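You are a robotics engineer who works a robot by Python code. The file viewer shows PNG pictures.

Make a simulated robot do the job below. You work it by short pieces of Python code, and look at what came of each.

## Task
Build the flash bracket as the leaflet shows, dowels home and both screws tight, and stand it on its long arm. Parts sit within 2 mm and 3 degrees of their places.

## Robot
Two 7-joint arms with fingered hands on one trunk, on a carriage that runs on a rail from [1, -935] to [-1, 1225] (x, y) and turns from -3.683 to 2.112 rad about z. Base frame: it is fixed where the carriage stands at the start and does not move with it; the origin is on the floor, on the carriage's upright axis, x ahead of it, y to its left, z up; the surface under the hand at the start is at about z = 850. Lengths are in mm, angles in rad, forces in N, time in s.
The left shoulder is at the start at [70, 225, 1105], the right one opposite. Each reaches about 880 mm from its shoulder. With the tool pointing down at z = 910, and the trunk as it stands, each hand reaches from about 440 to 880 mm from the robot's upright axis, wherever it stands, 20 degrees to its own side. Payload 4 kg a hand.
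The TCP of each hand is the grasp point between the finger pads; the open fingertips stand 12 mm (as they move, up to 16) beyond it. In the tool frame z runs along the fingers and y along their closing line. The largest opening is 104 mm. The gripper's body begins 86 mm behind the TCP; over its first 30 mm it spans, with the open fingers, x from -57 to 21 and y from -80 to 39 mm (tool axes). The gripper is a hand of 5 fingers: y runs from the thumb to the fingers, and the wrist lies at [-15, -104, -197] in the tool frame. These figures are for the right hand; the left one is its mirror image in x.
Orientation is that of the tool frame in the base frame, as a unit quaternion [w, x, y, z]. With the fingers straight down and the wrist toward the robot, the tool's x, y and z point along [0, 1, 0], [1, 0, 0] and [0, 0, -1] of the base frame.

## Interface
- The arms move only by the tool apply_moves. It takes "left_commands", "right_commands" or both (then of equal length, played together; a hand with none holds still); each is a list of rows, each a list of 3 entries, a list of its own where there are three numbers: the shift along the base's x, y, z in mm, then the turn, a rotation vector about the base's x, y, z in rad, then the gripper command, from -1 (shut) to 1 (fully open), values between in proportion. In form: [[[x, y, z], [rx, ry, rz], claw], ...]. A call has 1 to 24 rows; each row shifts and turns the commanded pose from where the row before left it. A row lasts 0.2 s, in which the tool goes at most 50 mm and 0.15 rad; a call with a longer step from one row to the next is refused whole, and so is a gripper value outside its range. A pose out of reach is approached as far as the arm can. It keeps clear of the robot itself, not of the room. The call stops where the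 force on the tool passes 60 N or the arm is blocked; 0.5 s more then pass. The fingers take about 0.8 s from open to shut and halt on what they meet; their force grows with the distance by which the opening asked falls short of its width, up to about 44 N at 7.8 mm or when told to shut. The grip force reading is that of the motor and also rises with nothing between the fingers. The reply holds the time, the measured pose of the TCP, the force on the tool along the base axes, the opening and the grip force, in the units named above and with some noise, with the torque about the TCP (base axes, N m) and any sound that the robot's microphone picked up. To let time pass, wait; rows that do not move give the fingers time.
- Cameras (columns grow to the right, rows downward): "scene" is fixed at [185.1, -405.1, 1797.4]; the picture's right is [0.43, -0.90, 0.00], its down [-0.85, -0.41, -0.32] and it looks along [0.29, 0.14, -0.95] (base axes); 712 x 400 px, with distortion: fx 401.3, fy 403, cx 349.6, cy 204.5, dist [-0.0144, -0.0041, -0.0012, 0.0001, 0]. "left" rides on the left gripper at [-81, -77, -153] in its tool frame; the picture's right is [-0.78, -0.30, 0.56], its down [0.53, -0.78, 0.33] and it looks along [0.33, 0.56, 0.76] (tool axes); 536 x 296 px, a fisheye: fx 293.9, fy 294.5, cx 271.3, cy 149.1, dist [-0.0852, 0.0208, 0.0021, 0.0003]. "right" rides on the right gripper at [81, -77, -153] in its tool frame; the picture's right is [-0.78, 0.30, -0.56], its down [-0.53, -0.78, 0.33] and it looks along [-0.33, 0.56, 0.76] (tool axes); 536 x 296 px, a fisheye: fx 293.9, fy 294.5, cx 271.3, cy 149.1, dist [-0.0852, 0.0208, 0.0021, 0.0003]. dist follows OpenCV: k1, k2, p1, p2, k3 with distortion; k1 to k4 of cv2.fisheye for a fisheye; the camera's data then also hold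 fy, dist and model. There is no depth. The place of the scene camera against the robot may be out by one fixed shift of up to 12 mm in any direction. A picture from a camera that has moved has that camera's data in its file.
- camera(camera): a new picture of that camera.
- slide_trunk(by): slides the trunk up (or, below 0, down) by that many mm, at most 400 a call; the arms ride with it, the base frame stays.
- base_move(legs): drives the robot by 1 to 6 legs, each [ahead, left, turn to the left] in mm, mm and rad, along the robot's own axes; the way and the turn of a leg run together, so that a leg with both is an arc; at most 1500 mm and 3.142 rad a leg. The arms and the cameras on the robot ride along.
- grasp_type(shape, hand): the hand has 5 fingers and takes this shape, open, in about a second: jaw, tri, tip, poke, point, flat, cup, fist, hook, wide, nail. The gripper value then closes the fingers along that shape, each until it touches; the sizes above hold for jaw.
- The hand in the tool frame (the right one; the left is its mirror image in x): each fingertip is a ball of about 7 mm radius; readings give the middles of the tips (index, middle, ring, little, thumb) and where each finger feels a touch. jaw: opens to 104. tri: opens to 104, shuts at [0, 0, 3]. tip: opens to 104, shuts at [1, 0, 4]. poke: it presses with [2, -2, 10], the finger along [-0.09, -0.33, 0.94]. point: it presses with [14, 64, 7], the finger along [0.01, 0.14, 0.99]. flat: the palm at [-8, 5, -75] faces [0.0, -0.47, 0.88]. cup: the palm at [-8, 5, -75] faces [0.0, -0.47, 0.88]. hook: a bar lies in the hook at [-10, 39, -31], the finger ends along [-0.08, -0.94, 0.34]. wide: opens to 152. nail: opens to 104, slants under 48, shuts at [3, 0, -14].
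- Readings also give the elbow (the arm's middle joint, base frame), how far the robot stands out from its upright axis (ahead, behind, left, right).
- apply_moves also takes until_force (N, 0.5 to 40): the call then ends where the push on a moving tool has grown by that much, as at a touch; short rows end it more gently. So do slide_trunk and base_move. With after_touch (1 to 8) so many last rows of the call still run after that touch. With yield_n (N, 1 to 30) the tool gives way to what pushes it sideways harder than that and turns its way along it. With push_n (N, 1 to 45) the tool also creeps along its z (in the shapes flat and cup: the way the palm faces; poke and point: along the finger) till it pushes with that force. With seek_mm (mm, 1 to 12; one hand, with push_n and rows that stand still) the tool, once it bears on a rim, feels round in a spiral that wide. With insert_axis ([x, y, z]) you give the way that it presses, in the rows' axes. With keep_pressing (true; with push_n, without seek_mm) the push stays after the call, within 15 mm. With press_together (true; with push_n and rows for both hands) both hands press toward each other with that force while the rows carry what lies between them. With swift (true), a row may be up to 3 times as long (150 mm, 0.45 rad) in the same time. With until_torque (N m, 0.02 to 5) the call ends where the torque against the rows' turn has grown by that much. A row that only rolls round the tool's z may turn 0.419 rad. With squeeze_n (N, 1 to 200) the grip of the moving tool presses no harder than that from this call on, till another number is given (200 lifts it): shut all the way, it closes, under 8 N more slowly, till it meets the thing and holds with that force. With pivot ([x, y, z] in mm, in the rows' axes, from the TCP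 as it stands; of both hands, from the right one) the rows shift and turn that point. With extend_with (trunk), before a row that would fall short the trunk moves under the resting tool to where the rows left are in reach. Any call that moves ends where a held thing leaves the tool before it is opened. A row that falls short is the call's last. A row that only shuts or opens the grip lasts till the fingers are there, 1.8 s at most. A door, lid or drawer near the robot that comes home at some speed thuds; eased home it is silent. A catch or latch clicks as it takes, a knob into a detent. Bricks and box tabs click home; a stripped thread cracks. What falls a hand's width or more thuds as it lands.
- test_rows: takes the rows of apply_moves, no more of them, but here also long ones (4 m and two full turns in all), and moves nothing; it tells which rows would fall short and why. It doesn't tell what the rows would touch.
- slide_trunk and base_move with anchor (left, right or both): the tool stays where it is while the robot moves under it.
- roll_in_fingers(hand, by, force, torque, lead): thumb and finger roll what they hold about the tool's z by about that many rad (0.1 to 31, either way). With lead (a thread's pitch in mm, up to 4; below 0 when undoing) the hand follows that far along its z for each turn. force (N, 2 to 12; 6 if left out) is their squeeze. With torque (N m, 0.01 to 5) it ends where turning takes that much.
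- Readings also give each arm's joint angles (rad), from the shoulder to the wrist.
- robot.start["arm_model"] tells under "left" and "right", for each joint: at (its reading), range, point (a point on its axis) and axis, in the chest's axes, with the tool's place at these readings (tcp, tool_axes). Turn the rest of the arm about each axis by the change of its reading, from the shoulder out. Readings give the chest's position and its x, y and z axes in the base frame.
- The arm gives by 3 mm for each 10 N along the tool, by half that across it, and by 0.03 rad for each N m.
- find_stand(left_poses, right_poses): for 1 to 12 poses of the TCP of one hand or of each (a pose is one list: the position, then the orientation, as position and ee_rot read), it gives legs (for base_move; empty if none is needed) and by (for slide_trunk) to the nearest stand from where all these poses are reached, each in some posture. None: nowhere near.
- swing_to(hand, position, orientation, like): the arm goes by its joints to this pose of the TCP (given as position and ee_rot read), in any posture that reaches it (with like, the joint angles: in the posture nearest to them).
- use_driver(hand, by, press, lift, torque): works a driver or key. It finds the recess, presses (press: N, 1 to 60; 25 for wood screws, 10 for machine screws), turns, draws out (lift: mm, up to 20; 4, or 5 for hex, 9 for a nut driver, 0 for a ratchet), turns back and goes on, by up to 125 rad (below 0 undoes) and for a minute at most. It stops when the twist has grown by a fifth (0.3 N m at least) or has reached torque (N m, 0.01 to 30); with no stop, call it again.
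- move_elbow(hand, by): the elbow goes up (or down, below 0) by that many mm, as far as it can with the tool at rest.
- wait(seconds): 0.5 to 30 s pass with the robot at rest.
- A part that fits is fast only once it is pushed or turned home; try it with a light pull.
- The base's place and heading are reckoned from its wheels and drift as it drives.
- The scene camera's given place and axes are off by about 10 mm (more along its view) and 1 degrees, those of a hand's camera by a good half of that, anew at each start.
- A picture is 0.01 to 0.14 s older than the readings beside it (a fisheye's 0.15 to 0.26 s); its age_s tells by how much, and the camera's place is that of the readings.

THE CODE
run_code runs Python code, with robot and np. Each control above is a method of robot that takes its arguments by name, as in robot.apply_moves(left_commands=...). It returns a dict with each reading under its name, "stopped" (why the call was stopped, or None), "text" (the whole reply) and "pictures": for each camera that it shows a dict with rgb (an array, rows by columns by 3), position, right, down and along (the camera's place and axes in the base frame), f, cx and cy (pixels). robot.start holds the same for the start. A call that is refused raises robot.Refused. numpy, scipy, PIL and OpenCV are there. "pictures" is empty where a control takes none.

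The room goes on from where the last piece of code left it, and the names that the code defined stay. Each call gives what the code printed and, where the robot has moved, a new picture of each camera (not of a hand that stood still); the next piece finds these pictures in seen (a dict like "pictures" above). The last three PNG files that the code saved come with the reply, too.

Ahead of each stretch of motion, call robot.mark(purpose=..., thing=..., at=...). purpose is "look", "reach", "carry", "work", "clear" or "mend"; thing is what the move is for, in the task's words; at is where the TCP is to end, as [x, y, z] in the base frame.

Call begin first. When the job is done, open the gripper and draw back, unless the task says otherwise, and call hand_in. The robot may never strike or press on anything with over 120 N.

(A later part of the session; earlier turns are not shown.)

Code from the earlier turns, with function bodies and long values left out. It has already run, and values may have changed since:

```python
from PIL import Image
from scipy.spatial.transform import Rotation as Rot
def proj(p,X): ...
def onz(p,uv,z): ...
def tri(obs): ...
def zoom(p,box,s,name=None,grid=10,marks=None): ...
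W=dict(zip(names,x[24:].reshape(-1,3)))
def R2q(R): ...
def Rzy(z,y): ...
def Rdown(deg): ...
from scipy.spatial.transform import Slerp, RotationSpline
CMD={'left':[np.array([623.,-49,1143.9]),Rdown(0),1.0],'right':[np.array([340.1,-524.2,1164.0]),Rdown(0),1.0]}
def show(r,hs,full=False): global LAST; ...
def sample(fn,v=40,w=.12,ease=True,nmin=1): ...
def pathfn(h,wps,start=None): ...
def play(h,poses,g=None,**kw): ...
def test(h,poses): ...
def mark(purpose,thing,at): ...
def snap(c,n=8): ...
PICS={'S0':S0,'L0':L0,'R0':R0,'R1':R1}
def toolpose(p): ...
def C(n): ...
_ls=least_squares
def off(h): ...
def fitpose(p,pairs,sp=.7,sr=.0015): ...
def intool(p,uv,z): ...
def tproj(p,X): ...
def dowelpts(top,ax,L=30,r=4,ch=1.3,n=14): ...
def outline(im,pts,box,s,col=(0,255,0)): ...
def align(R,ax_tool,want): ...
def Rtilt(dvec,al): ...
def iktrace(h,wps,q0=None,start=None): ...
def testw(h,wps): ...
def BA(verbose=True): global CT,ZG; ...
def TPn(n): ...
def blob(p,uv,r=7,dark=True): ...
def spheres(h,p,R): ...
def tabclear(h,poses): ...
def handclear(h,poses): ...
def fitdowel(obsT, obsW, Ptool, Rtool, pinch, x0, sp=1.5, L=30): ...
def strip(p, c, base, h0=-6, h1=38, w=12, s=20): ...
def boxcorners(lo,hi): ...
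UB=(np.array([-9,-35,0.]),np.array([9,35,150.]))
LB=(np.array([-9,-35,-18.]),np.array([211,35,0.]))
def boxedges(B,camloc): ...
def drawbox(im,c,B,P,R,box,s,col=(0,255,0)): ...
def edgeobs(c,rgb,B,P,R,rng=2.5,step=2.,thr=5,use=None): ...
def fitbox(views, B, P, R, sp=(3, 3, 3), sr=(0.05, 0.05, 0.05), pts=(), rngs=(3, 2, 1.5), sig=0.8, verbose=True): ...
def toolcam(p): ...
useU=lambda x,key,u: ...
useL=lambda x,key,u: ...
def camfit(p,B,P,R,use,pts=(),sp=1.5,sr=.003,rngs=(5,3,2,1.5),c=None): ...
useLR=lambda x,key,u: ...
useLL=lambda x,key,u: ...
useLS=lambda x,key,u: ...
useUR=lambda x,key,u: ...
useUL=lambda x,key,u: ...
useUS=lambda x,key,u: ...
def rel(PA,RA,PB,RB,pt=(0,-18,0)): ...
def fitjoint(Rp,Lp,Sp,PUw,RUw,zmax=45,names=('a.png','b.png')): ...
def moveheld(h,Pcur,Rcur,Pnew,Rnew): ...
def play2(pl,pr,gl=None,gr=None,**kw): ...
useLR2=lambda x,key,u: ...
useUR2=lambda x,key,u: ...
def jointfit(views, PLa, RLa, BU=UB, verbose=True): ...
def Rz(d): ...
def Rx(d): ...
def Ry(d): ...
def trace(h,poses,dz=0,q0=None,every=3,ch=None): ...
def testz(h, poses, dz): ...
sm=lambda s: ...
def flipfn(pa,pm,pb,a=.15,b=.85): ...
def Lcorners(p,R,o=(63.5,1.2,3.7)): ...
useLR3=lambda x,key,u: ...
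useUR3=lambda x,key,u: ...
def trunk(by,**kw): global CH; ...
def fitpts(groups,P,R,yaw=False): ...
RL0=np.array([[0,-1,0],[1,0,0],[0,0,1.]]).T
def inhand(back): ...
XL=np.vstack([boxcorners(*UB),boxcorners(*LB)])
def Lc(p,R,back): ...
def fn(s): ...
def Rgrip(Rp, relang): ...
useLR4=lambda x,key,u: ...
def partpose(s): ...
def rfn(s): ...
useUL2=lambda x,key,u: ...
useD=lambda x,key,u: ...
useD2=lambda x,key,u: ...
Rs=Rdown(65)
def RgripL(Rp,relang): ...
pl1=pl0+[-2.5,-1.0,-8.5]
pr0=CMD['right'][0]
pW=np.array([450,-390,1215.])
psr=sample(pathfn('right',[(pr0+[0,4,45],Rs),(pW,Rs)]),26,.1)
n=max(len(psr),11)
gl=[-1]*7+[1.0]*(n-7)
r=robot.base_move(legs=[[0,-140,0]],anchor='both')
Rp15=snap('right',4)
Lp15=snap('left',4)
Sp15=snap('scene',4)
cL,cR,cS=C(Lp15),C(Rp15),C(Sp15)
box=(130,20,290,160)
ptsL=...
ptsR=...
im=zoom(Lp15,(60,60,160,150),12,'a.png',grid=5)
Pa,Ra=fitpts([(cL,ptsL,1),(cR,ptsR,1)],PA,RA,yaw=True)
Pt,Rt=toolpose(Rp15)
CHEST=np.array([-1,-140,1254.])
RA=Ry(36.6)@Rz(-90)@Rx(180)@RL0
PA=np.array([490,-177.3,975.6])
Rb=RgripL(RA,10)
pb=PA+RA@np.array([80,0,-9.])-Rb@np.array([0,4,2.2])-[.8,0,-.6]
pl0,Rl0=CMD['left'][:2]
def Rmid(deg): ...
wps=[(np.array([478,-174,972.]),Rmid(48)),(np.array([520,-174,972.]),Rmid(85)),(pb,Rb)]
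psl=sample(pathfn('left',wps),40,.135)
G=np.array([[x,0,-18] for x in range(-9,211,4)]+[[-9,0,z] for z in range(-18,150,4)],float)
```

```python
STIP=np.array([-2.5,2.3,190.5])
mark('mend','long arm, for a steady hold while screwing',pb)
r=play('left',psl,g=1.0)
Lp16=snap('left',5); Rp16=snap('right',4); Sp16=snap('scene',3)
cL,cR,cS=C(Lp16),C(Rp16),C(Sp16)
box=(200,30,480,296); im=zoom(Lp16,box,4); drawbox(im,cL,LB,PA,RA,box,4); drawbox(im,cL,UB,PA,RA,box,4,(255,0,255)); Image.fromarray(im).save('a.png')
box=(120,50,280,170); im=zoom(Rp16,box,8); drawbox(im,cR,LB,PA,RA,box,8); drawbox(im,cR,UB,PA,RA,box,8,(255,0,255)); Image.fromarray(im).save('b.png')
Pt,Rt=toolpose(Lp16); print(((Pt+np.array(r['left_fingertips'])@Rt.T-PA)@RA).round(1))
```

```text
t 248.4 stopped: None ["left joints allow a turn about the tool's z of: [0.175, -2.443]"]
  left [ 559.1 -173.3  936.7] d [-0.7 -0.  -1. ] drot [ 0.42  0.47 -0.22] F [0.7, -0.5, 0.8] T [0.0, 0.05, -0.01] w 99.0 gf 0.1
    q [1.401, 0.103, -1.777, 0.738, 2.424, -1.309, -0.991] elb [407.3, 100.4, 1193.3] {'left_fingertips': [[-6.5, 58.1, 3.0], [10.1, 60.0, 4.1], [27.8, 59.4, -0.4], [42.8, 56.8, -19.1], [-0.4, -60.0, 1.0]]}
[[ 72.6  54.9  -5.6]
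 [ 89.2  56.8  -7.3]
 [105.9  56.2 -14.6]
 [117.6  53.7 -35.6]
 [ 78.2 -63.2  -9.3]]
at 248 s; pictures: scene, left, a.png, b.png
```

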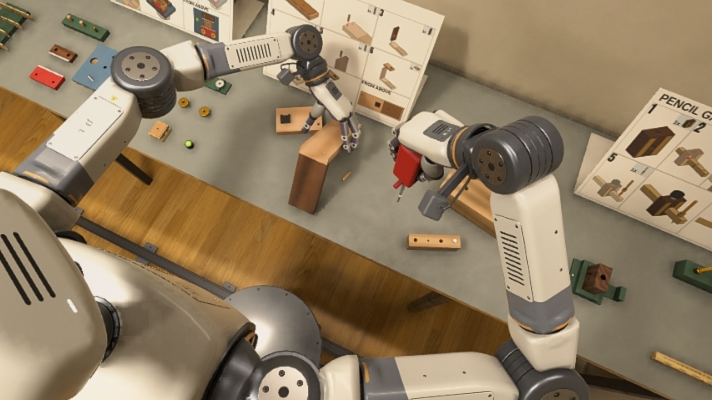

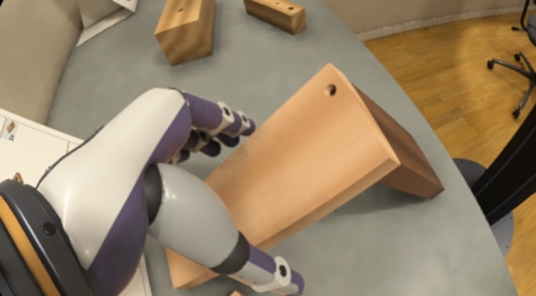

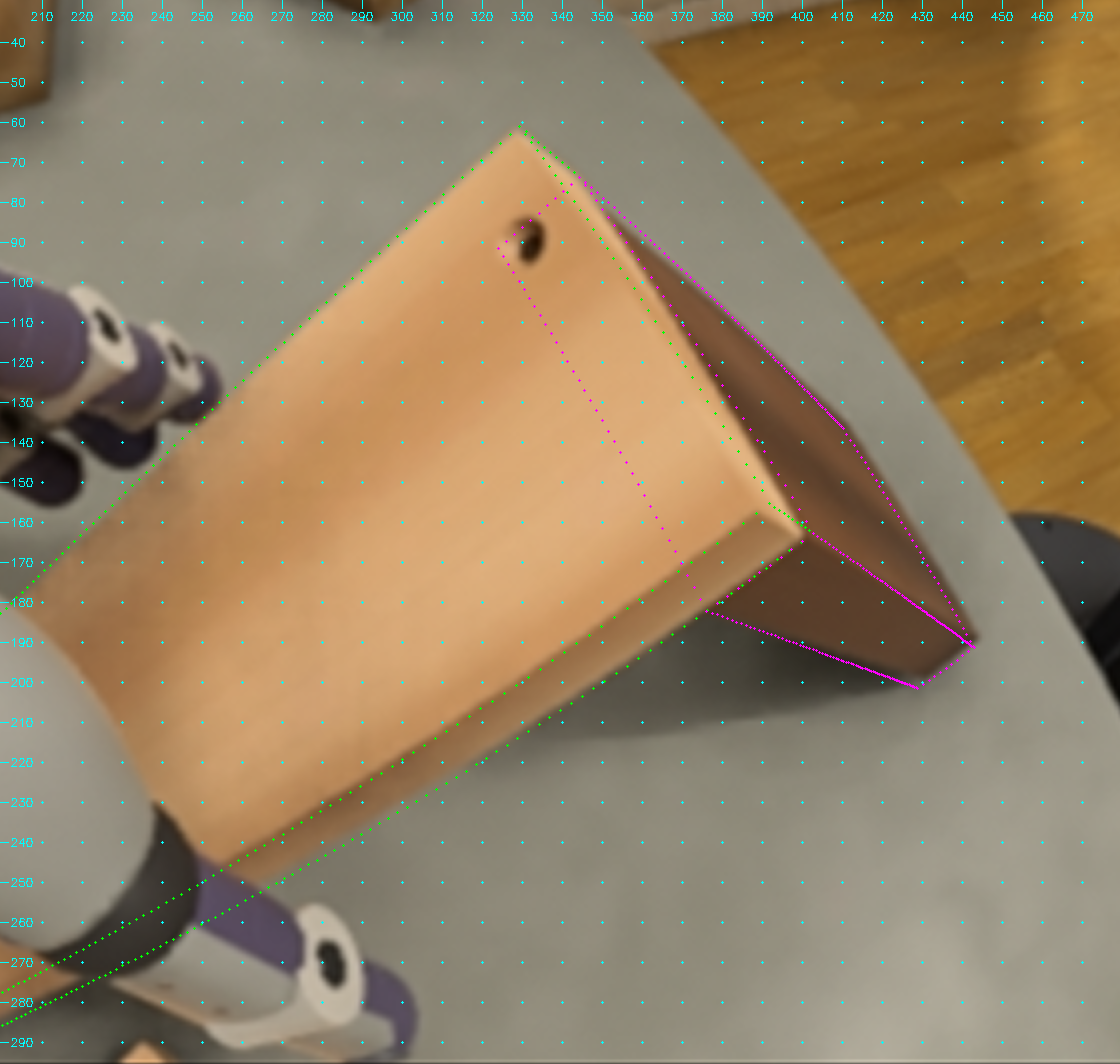

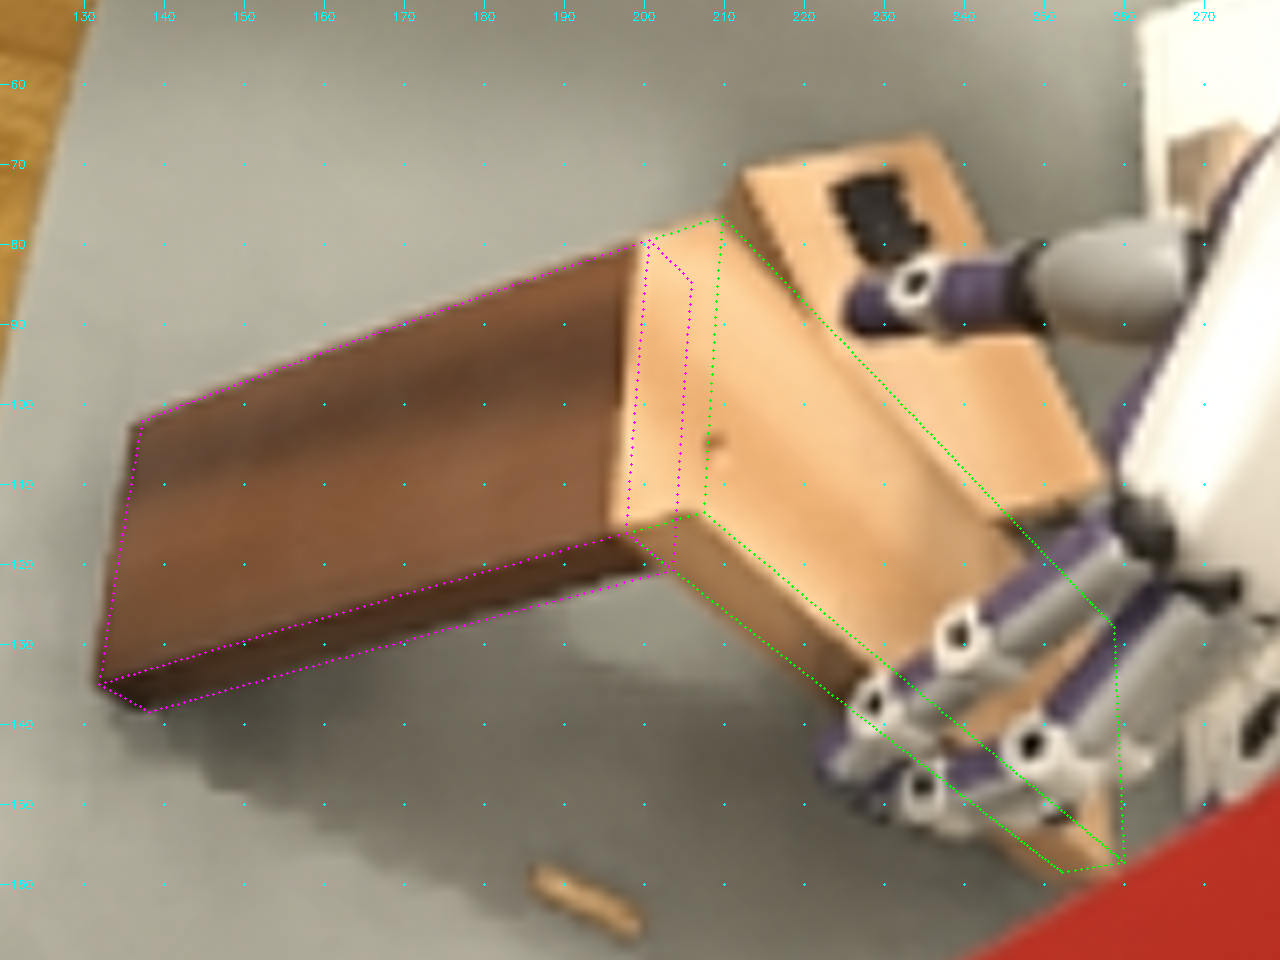

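```python
PICS['L68']=Lp16; PICS['R68']=Rp16
useLL5=lambda x,key,u: u[0]>258 and u[1]<245
useUL5=lambda x,key,u: x[2]>12 and not(key==(2,0,1) and x[2]<30) and not(key==(2,1,1))
Pl,Rl_=fitbox([(cL,Lp16['rgb'],useLL5)],LB,PA,RA,sp=(2,2,2),sr=(.01,.01,.02),rngs=(3,2,1.5))
Pu,Ru=fitbox([(cL,Lp16['rgb'],useUL5)],UB,Pl,Rl_,sp=(.7,.7,.7),sr=(.01,.01,.05),rngs=(3,2,1.5)); rel(Pu,Ru,Pl,Rl_)
useLR5=lambda x,key,u: u[0]<222
useUR5=lambda x,key,u: x[2]>5
Pr,Rr_=fitbox([(cR,Rp16['rgb'],useLR5)],LB,PA-[2,0,0],RA,sp=(3,3,3),sr=(.005,.005,.02),rngs=(3,2,1.5))
Pu2,Ru2=fitbox([(cR,Rp16['rgb'],useUR5)],UB,Pr,Rr_,sp=(.7,.7,.7),sr=(.01,.01,.05),rngs=(3,2,1.5)); rel(Pu2,Ru2,Pr,Rr_)
box=(315,50,455,210); im=zoom(Lp16,box,6); im=(255*(im/255.)**.7).astype(np.uint8); im2=im.copy(); drawbox(im,cL,LB,Pl,Rl_,box,6); drawbox(im,cL,UB,Pl,Rl_,box,6,(255,0,255)); Image.fromarray(np.hstack([im,im2])).save('a.png')
print(((Pt+np.array(r['left_fingertips'])@Rt.T-Pl)@Rl_).round(1))
```

```text
fit d [ 0.06 -0.77 -1.48] deg [-0.48  0.46 -0.63] sd [0.18 0.22 0.34 0.21 0.32 0.17] [(185, 0.11)]
fit d [ 0.45 -0.42 -0.76] deg [0.62 0.96 0.96] sd [0.47 0.46 0.55 0.17 0.11 0.19] [(215, 0.13)]
dowel-point offset (part axes) [0.46 0.41 0.36] rot deg (part axes) [-0.09 -0.96 -1.14]
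fit d [-0.45  0.27 -0.65] deg [-0.11  0.1  -0.75] sd [0.68 1.19 1.8  0.26 0.27 0.37] [(141, 0.12)]
fit d [ 0.16 -0.23 -0.24] deg [-0.24 -0.01  0.7 ] sd [0.52 0.41 0.64 0.27 0.3  0.29] [(250, 0.09)]
dowel-point offset (part axes) [0.15 0.23 0.29] rot deg (part axes) [-0.61  0.01 -0.42]
[[ 72.4  53.1  -7.3]
 [ 89.   54.8  -9.1]
 [105.6  54.  -16.6]
 [117.1  51.3 -37.7]
 [ 76.3 -65.  -11.1]]
at 248 s; pictures: a.png
```

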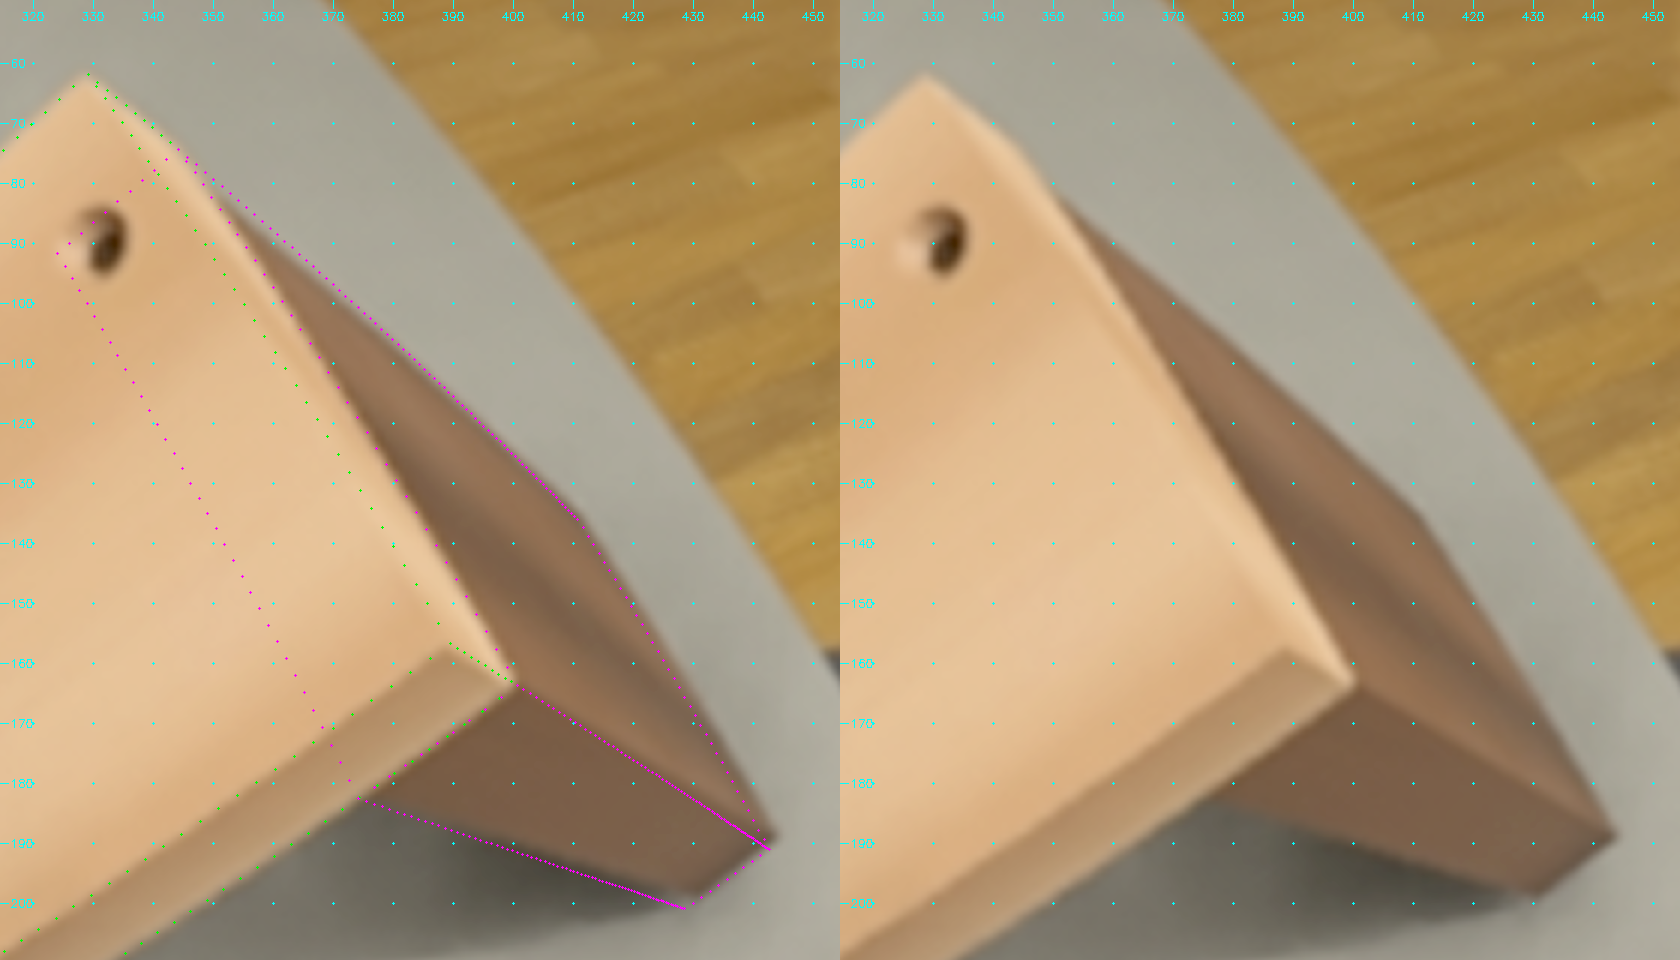

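```python
pb=pb+[0,-1.5,0]
r=play('left',[(pb,Rb)],g=-1.0,squeeze_n=200)
r=play('left',[(pb,Rb)]*2,g=-1.0)
Lp17=snap('left',4); cL=C(Lp17)
pts=[(cL,(-9,35,-18),(329,61.5),3),(cL,(-9,-35,-18),(389,157.5),3)]
P10,R10=fitbox([(cL,Lp17['rgb'],useLL5)],LB,Pl,Rl_,sp=(3,3,3),sr=(.02,.02,.03),rngs=(6,4,3,2,1.5))
box=(200,30,480,296); im=zoom(Lp17,box,4); drawbox(im,cL,LB,P10,R10,box,4); drawbox(im,cL,UB,P10,R10,box,4,(255,0,255)); Image.fromarray(im).save('a.png')
```

```text
t 249.1 stopped: None ["left joints allow a turn about the tool's z of: [0.175, -2.443]"]
  left [ 559.5 -173.9  938.3] d [-0.3  0.9  0.6] drot [ 0.53  0.11 -0.24] F [-0.1, -0.9, -0.2] T [0.01, 0.02, -0.01] w 78.3 gf 0.1
    q [1.401, 0.099, -1.777, 0.735, 2.423, -1.307, -0.991] elb [404.9, 100.3, 1193.1] {'left_fingertips': [[-5.5, 47.2, 4.0], [11.5, 50.8, 3.7], [27.2, 50.2, 0.3], [42.6, 51.9, -15.5], [-0.7, -46.6, 3.0]]}
t 250.3 stopped: None ["left joints allow a turn about the tool's z of: [0.175, -2.443]"]
  left [ 559.5 -173.7  938.3] d [-0.3  1.1  0.6] drot [ 0.51  0.36 -0.36] F [0.0, 1.4, 0.0] T [0.03, 0.01, -0.16] w 53.8 gf 44.2
    q [1.401, 0.098, -1.777, 0.731, 2.423, -1.312, -0.993] elb [404.0, 96.8, 1193.0] {'left_mean force': [0.32, 0.18, 0.16], 'left_fingertips': [[-4.8, 42.2, 3.7], [12.2, 43.5, 4.1], [28.1, 43.9, 0.0], [40.5, 36.2, -11.6], [-0.8, -34.5, 2.6]], 'left_touch': [[-4.1, 39.8, 4.1], [12.3, 39.9, 4.1], [28.6, 38.8, 0.3], None, [-1.2, -30.2, 3.1]]}
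fit d [-2.05  0.18  1.7 ] deg [ 0.39 -0.75  0.7 ] sd [0.19 0.24 0.34 0.24 0.34 0.18] [(173, 0.1)]
at 250 s; pictures: scene, left, a.png
```

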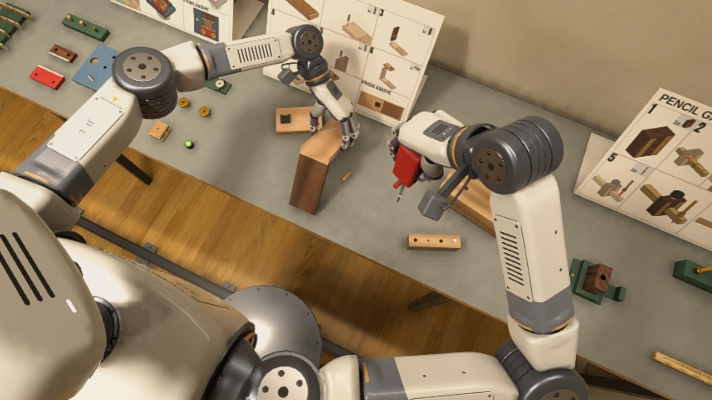

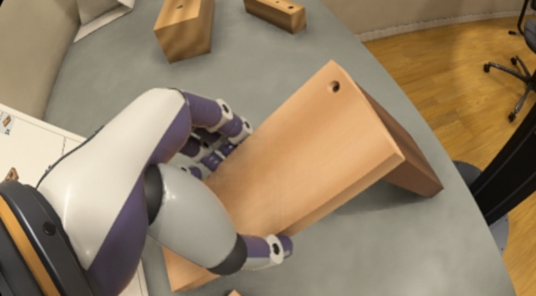

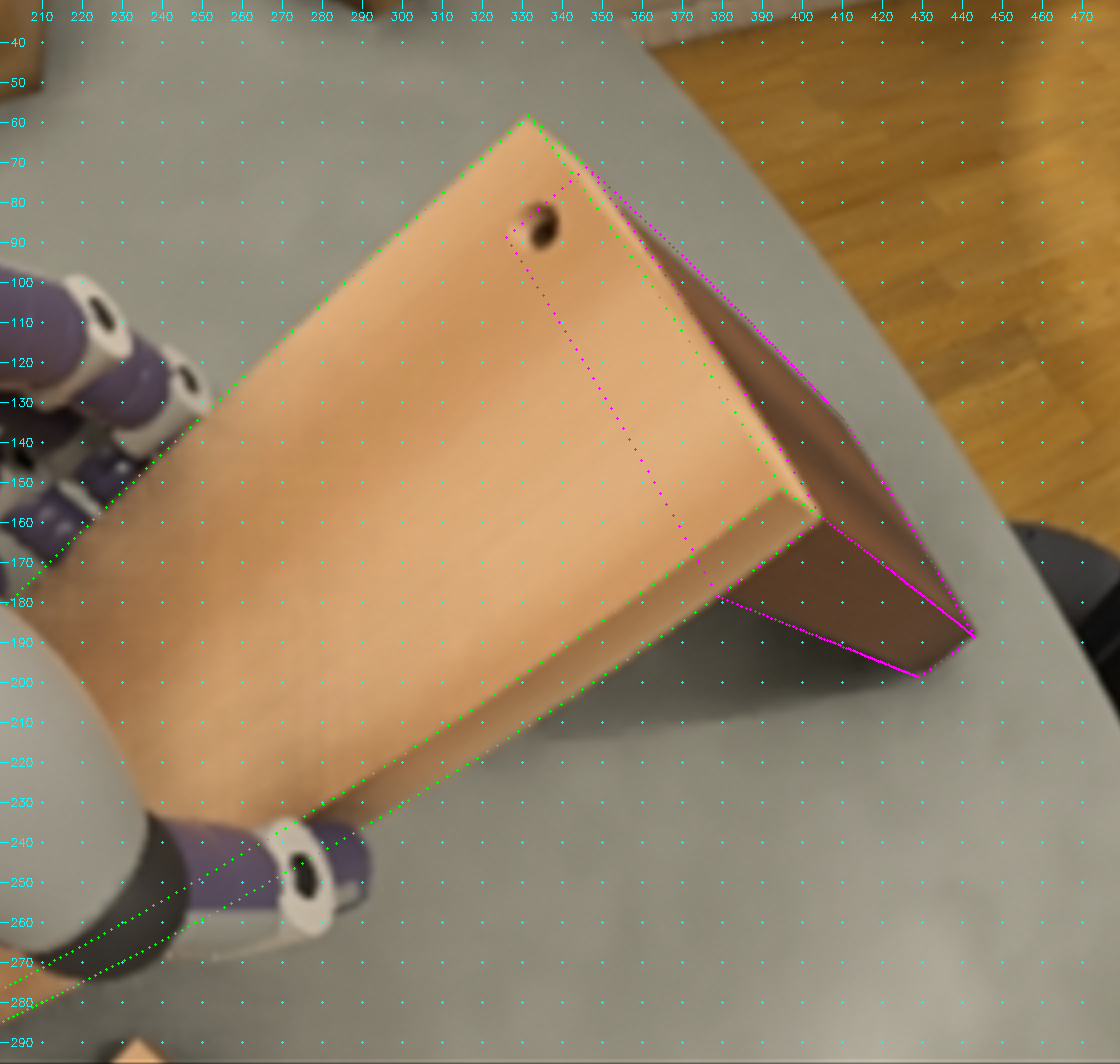

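```python
RpF=Rz(-90)@Rx(180)@RL0; PpF=np.array([452,-180,999.6])
def mkpart(Pa,Ra,Pb,Rb_,endgap=4,top=9):
    piv=np.array([0,0,62.]); c0=Pa+Ra@piv; c1=Pb+Rb_@piv; sl=Slerp([0,1],Rot.from_matrix([Ra,Rb_])); g0=(Pa+XL[:8]@Ra.T)[:,2].min()-849.6
    def f(s):
        u=np.clip((s-.08)/.92,0,1); R=sl(float(sm(u)*.5+.5*u)).as_matrix(); c=c0+(c1-c0)*s
        low=((XL[:8]-piv)@R.T)[:,2].min(); c[2]=849.6-low+np.interp(s,[0,.15,.8,1],[g0,top,top,endgap]); return c-R@piv,R
    return f
pp=mkpart(P10,R10,PpF,RpF)
psl=sample(lambda s:moveheld('left',P10,R10,*pp(s)),18,.09)
mark('mend','long arm raised level, upright on its end',psl[-1][0])
r=play('left',psl)
Lp18=snap('left',4); Rp18=snap('right',4); Sp18=snap('scene',3); cL,cR,cS=C(Lp18),C(Rp18),C(Sp18); P11,R11=pp(1)
box=(200,30,480,296); im=zoom(Lp18,box,4); drawbox(im,cL,LB,P11,R11,box,4); drawbox(im,cL,UB,P11,R11,box,4,(255,0,255)); Image.fromarray(im).save('a.png')
box=(130,30,330,170); im=zoom(Rp18,box,7); drawbox(im,cR,LB,P11,R11,box,7); drawbox(im,cR,UB,P11,R11,box,7,(255,0,255)); Image.fromarray(im).save('b.png')
```

```text
t 252.7 stopped: None ["left joints allow a turn about the tool's z of: [2.618, -0.175]"]
  left [ 532.5 -177.1 1014.8] d [ 0.1 -0.2 -0.6] drot [ 0.25  0.2  -0.2 ] F [-0.4, -0.6, -3.7] T [0.04, -0.07, 0.02] w 52.0 gf 44.1
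    q [1.775, 0.412, -1.953, 1.669, 1.904, -0.614, -0.539] elb [384.4, 203.0, 1306.8] {'left_fingertips': [[-4.8, 42.2, 3.7], [11.7, 44.1, 3.7], [28.1, 43.9, 0.0], [40.2, 34.9, -10.8], [0.4, -34.9, 3.1]], 'left_touch': [[-5.5, 38.2, 4.2], [11.1, 39.2, 4.2], [28.0, 39.5, -0.5], None, [-0.2, -30.9, 3.0]]}
at 253 s; pictures: scene, left, a.png, b.png
```

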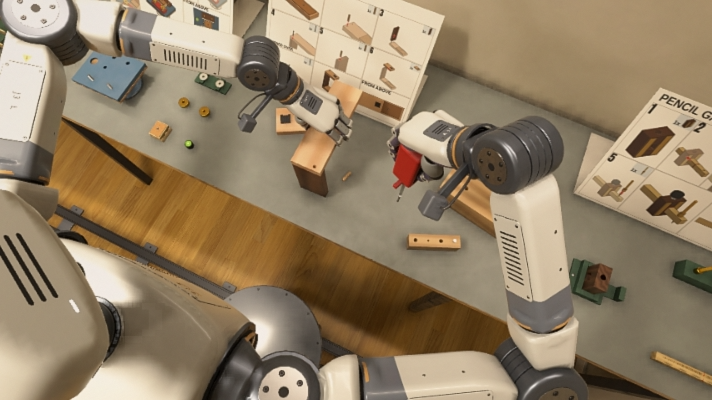

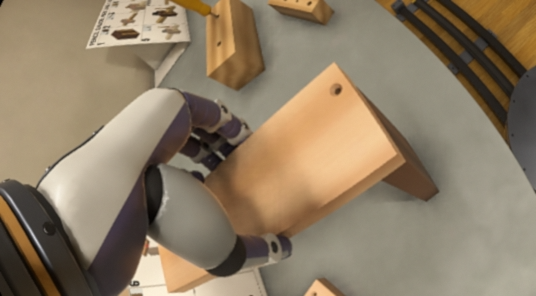

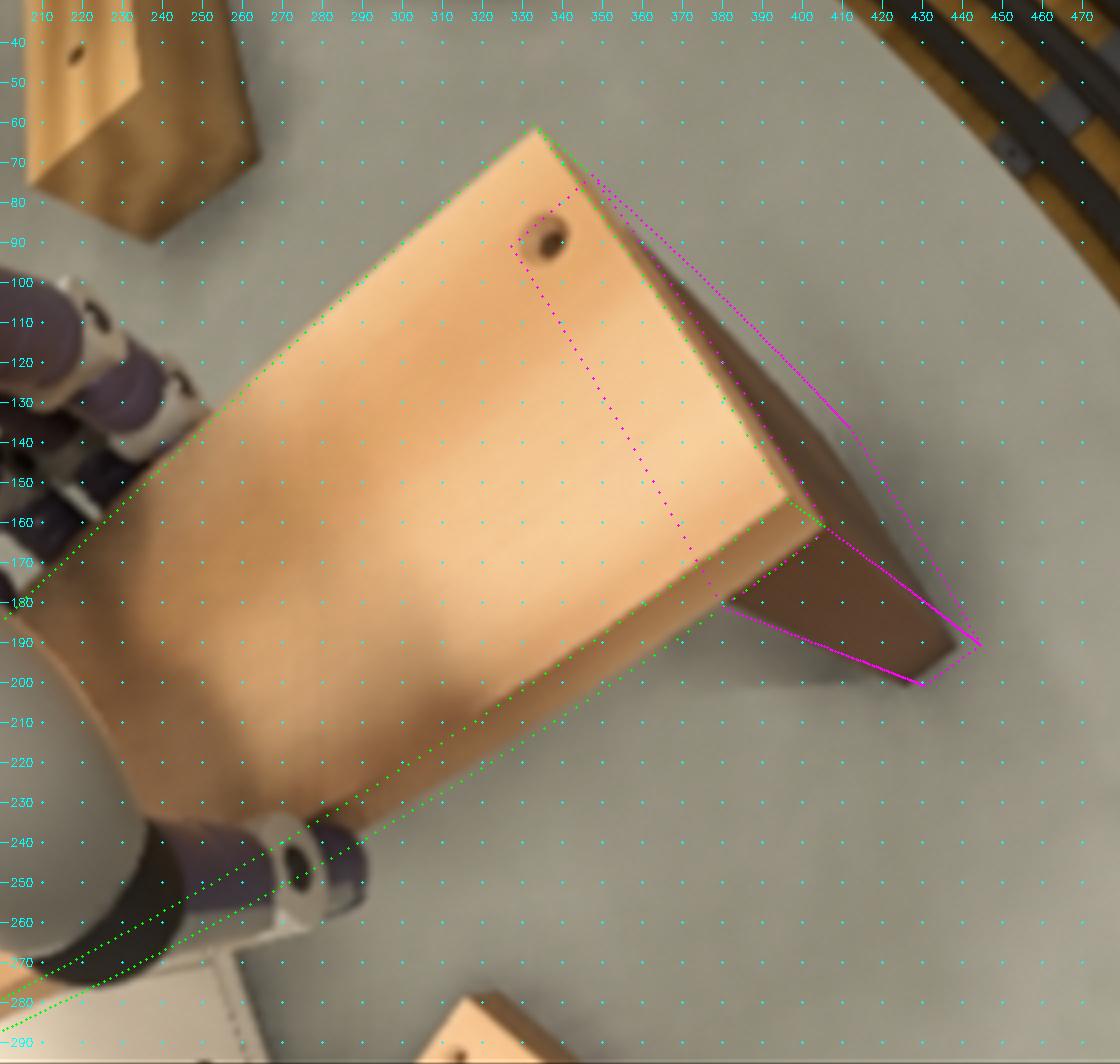

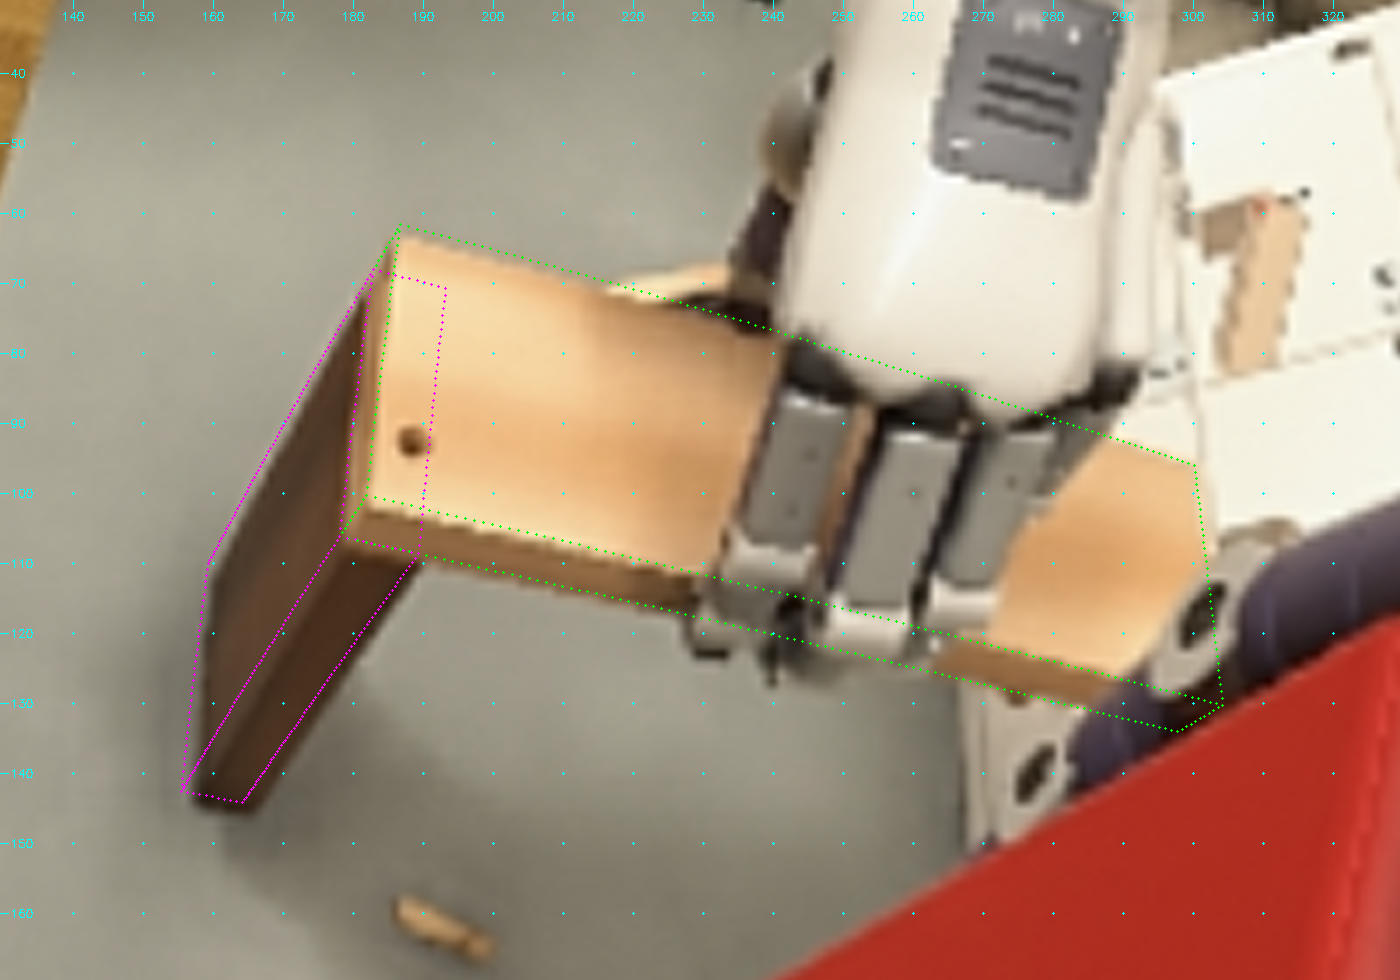

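```python
def fitparts(views,parts,P,R,tw0=None,rngs=(5,3,2,1.5),sp=5,sr=.05,sig=.8,verbose=True,stw=.05):
    # parts: list of (box,origin z,twist index or None); views: (cam,rgb,[use per part],camera shift sigma); twists turn about the dowel's line
    nt=1+max([-1]+[p[2] for p in parts if p[2] is not None]); nv=len(views)
    x=np.zeros(6+nt+6*nv); 
    if tw0 is not None: x[6:6+nt]=np.radians(tw0)
    def pose(x,k,v=None):
        Pp=P+x[:3]; Rp=Rot.from_rotvec(x[3:6]).as_matrix()@R; B,oz,ti=parts[k]; Pp=Pp+Rp@[0,0,oz]
        if ti is not None:
            Q=Rot.from_rotvec([0,0,x[6+ti]]).as_matrix(); d=np.array([0,-18,0.]); Pp=Pp+Rp@(d-Q@d); Rp=Rp@Q
        if v is not None:
            o=x[6+nt+6*v:12+nt+6*v]; Q=Rot.from_rotvec(o[3:]).as_matrix(); c=views[v][0]['position']; Pp=c+Q@(Pp-c)+o[:3]; Rp=Q@Rp
        return Pp,Rp
    for rng in rngs:
        ob=[]
        for v,(c,rgb,uses,sc) in enumerate(views):
            for k,use in enumerate(uses):
                if use is None: continue
                l=edgeobs(c,rgb,parts[k][0],*pose(x,k,v),rng,use=use)
                if l: ob.append((v,k,np.array([o[0] for o in l]),np.array([o[1] for o in l]),np.array([o[2] for o in l])))
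        def f(x):
            r=[x[:3]/sp,x[3:6]/sr,x[6:6+nt]/stw]
            for v in range(nv): o=x[6+nt+6*v:12+nt+6*v]; r+=[o[:3]/views[v][3],o[3:]/.0025]
            for v,k,X,uv,n in ob:
                Pp,Rp=pose(x,k,v); e=((proj(views[v][0],Pp+X@Rp.T)-uv)*n).sum(1); r.append(np.sign(e)*np.sqrt(.16*np.log1p(e*e/.16))/sig)
            return np.concatenate(r)
        s=_ls(f,x,x_scale=[1,1,1,.01,.01,.01]+[.01]*nt+[1,1,1,.003,.003,.003]*nv); x=s.x
    sd=np.sqrt(np.diag(np.linalg.inv(s.jac.T@s.jac)))
    if verbose:
        print('d',x[:3].round(2),'deg',np.degrees(x[3:6]).round(2),'sd',np.degrees(sd[3:6]).round(2),'twist',np.degrees(x[6:6+nt]).round(2),'sd',np.degrees(sd[6:6+nt]).round(2),'cam',[x[6+nt+6*v:9+nt+6*v].round(1) for v in range(nv)])
        print([(v,k,len(X),round(float(np.median(np.abs(((proj(views[v][0],pose(x,k,v)[0]+X@pose(x,k,v)[1].T)-uv)*n).sum(1)))),2)) for v,k,X,uv,n in ob])
    return (P+x[:3],Rot.from_rotvec(x[3:6]).as_matrix()@R),(lambda k,v=None:pose(x,k,v))
def showfit(p,c,parts,pose,v,box,s,name=None):
    im=zoom(p,box,s)
    for k,pt in enumerate(parts): drawbox(im,c,pt[0],*pose(k,v),box,s,[(0,255,0),(255,0,255),(0,255,255)][k])
    if name: Image.fromarray(im).save(name)
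    return im
LP=[(LB,0,None),(UB,0,0)]
uLL=lambda x,key,u: u[0]>258 and u[1]<232
uUL=lambda x,key,u: x[2]>12 and not(key==(2,0,1) and x[2]<45) and not(key==(2,1,1))
uLR=lambda x,key,u: (u[0]<214 or (u[0]<226 and u[1]>100) or (290<u[0] and u[1]<103) or (266<u[0]<284 and u[1]>115))
uUR=lambda x,key,u: x[2]>8
Rg0=Ry(-2.2)@R11
(P12,R12),pose=fitparts([(cL,Lp18['rgb'],[uLL,uUL],1.),(cR,Rp18['rgb'],[uLR,uUR],1.5)],LP,P11+[0,0,-1.5],Rg0,tw0=[-1])
print(P12,np.degrees(Rot.from_matrix(R12@RpF.T).as_rotvec()),(P12+XL[[1,3,5,7]]@R12.T).round(1))
showfit(Lp18,cL,LP,pose,0,(250,40,460,250),5,'a.png'); showfit(Rp18,cR,LP,pose,1,(140,50,320,160),7,'b.png');
```

```text
d [ 0.53 -1.48 -1.29] deg [-0.53  0.74  0.18] sd [0.14 0.11 0.13] twist [-1.69] sd [0.15] cam [array([-0.7, -0.3, -0.2]), array([1.7, 0.4, 0.4])]
[(0, 0, 166, 0.1), (0, 1, 176, 0.11), (1, 0, 212, 0.14), (1, 1, 240, 0.13)]
[ 452.528 -181.485 1000.812] [-0.524 -1.461  0.191] [[ 447.2 -147.9  850.3]
 [ 447.5 -217.9  851. ]
 [ 465.2 -147.8  850.8]
 [ 465.5 -217.8  851.4]]
at 253 s; pictures: a.png, b.png
```

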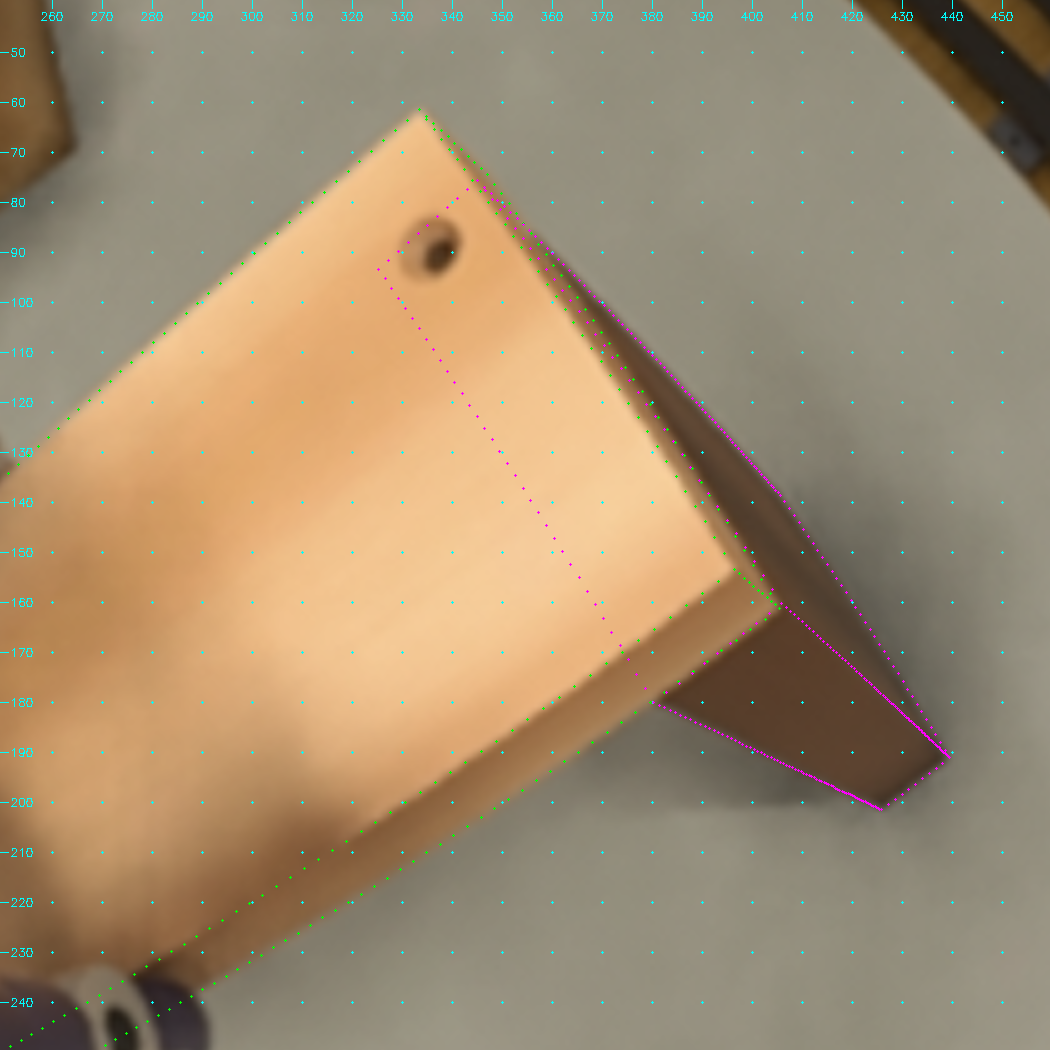

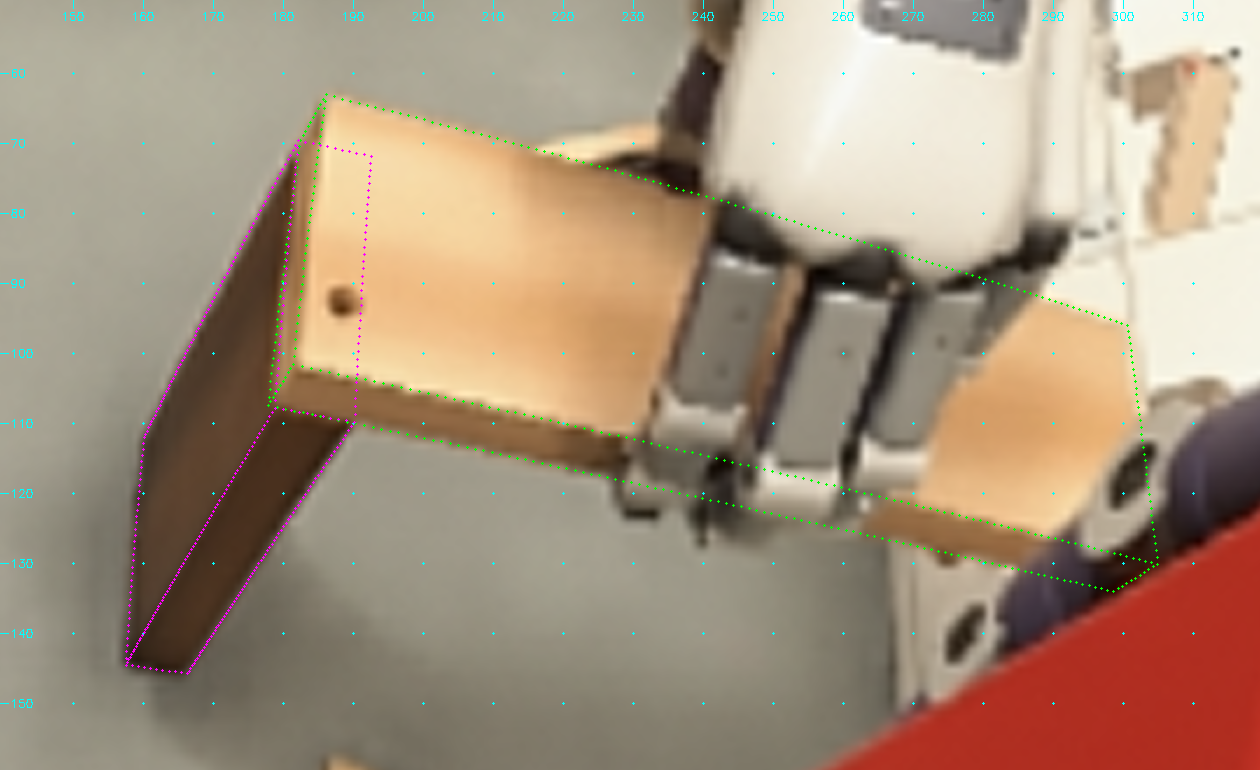

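```python
foot=P12+R12@[0,0,150]; RpF=Rz(-89.8)@Rx(180)@RL0; PpF=np.array([foot[0],foot[1],999.6])
g_old=P12+R12@[80,0,-9]; g_new=PpF+RpF@[80,0,-9]
pl0,Rl0=CMD['left'][:2]; pl1=pl0+(g_new-g_old)+[0,0,-.4]; Rl1=Rx(.5)@Ry(-1.0)@Rl0
psl=sample(pathfn('left',[(pl1,Rl1)]),2.5,.02,ease=False)
HOLE=PpF+RpF@[0,18,-18]; Rs=Rdown(65)
pH=HOLE+[0,0,10]-Rs@STIP-[.5,-.3,-.8]
psr=sample(pathfn('right',[(pH+[0,-70,10],Rs),(pH,Rs)]),26,.1)
print(len(psl),len(psr),HOLE,pH,'hands',handclear('right',psr+[(pH-[0,0,55],Rs)]))
test('right',psr+[(pH-[0,0,60],Rs)])
mark('carry','first screw to the hole in the long arm',pH)
r=play2(psl,psr)
Lp19=snap('left',6); Rp19=snap('right',6); Sp19=snap('scene',3); cL,cR,cS=C(Lp19),C(Rp19),C(Sp19)
Pt,Rt=toolpose(Rp19); T=Pt+Rt@STIP
im=zoom(Lp19,(290,20,370,110),10,marks=proj(cL,[T,HOLE]),grid=5); im2=zoom(Rp19,(150,185,230,275),10,marks=proj(cR,[T,HOLE]),grid=5); Image.fromarray(np.hstack([im,im2])).save('a.png')
```

```text
3 10 [ 456.418 -200.85  1017.6  ] [ 452.68  -201.578 1218.9  ] hands 50
every row is in reach
right fingertips at the last pose, as now bent (base frame): [[458.0, -175.0, 1155.0], [474.0, -181.0, 1155.0], [487.0, -196.0, 1159.0], [501.0, -201.0, 1171.0], [445.0, -223.0, 1157.0]]
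t 255.1 stopped: None ["left joints allow a turn about the tool's z of: [1.92, -0.175]", "right joints allow a turn about the tool's z of: [3.491, -2.967]"]
  left [ 537.1 -177.5 1012.1] d [0.6 0.9 0.4] drot [0.18 0.16 0.19] F [0.4, -0.7, -1.2] T [0.07, 0.1, 0.03] w 52.0 gf 44.0
    q [1.77, 0.401, -1.965, 1.66, 1.874, -0.597, -0.522] elb [385.9, 202.9, 1307.3] {'left_fingertips': [[-4.8, 42.2, 3.7], [11.7, 44.1, 3.7], [28.1, 43.9, 0.0], [41.8, 35.9, -10.9], [1.5, -34.4, 2.7]], 'left_touch': [[-4.6, 39.1, 4.1], [10.9, 39.3, 4.2], [28.3, 38.8, 0.1], None, [1.3, -31.0, 2.6]]}
  right [ 453.7 -200.8 1220.7] d [1.  0.8 1.8] drot [ 0.02  0.11 -0.18] F [0.1, 0.4, -3.0] T [0.0, -0.01, 0.0] w 30.0 gf 44.4
    q [1.454, 0.639, -0.881, 1.991, 1.606, -1.538, 0.202] elb [354.7, -556.1, 1233.2] {'right_fingertips': [[7.1, 27.2, 3.8], [-10.1, 28.3, 4.3], [-27.5, 19.6, -0.2], [-43.2, 21.5, -11.6], [-0.8, -21.8, 1.6]], 'right_touch': [[6.7, 24.7, 3.5], [-10.6, 23.8, 3.1], [-22.1, 19.6, 0.4], None, [-1.1, -18.0, 1.9]]}
at 255 s; pictures: scene, right, left, a.png
```

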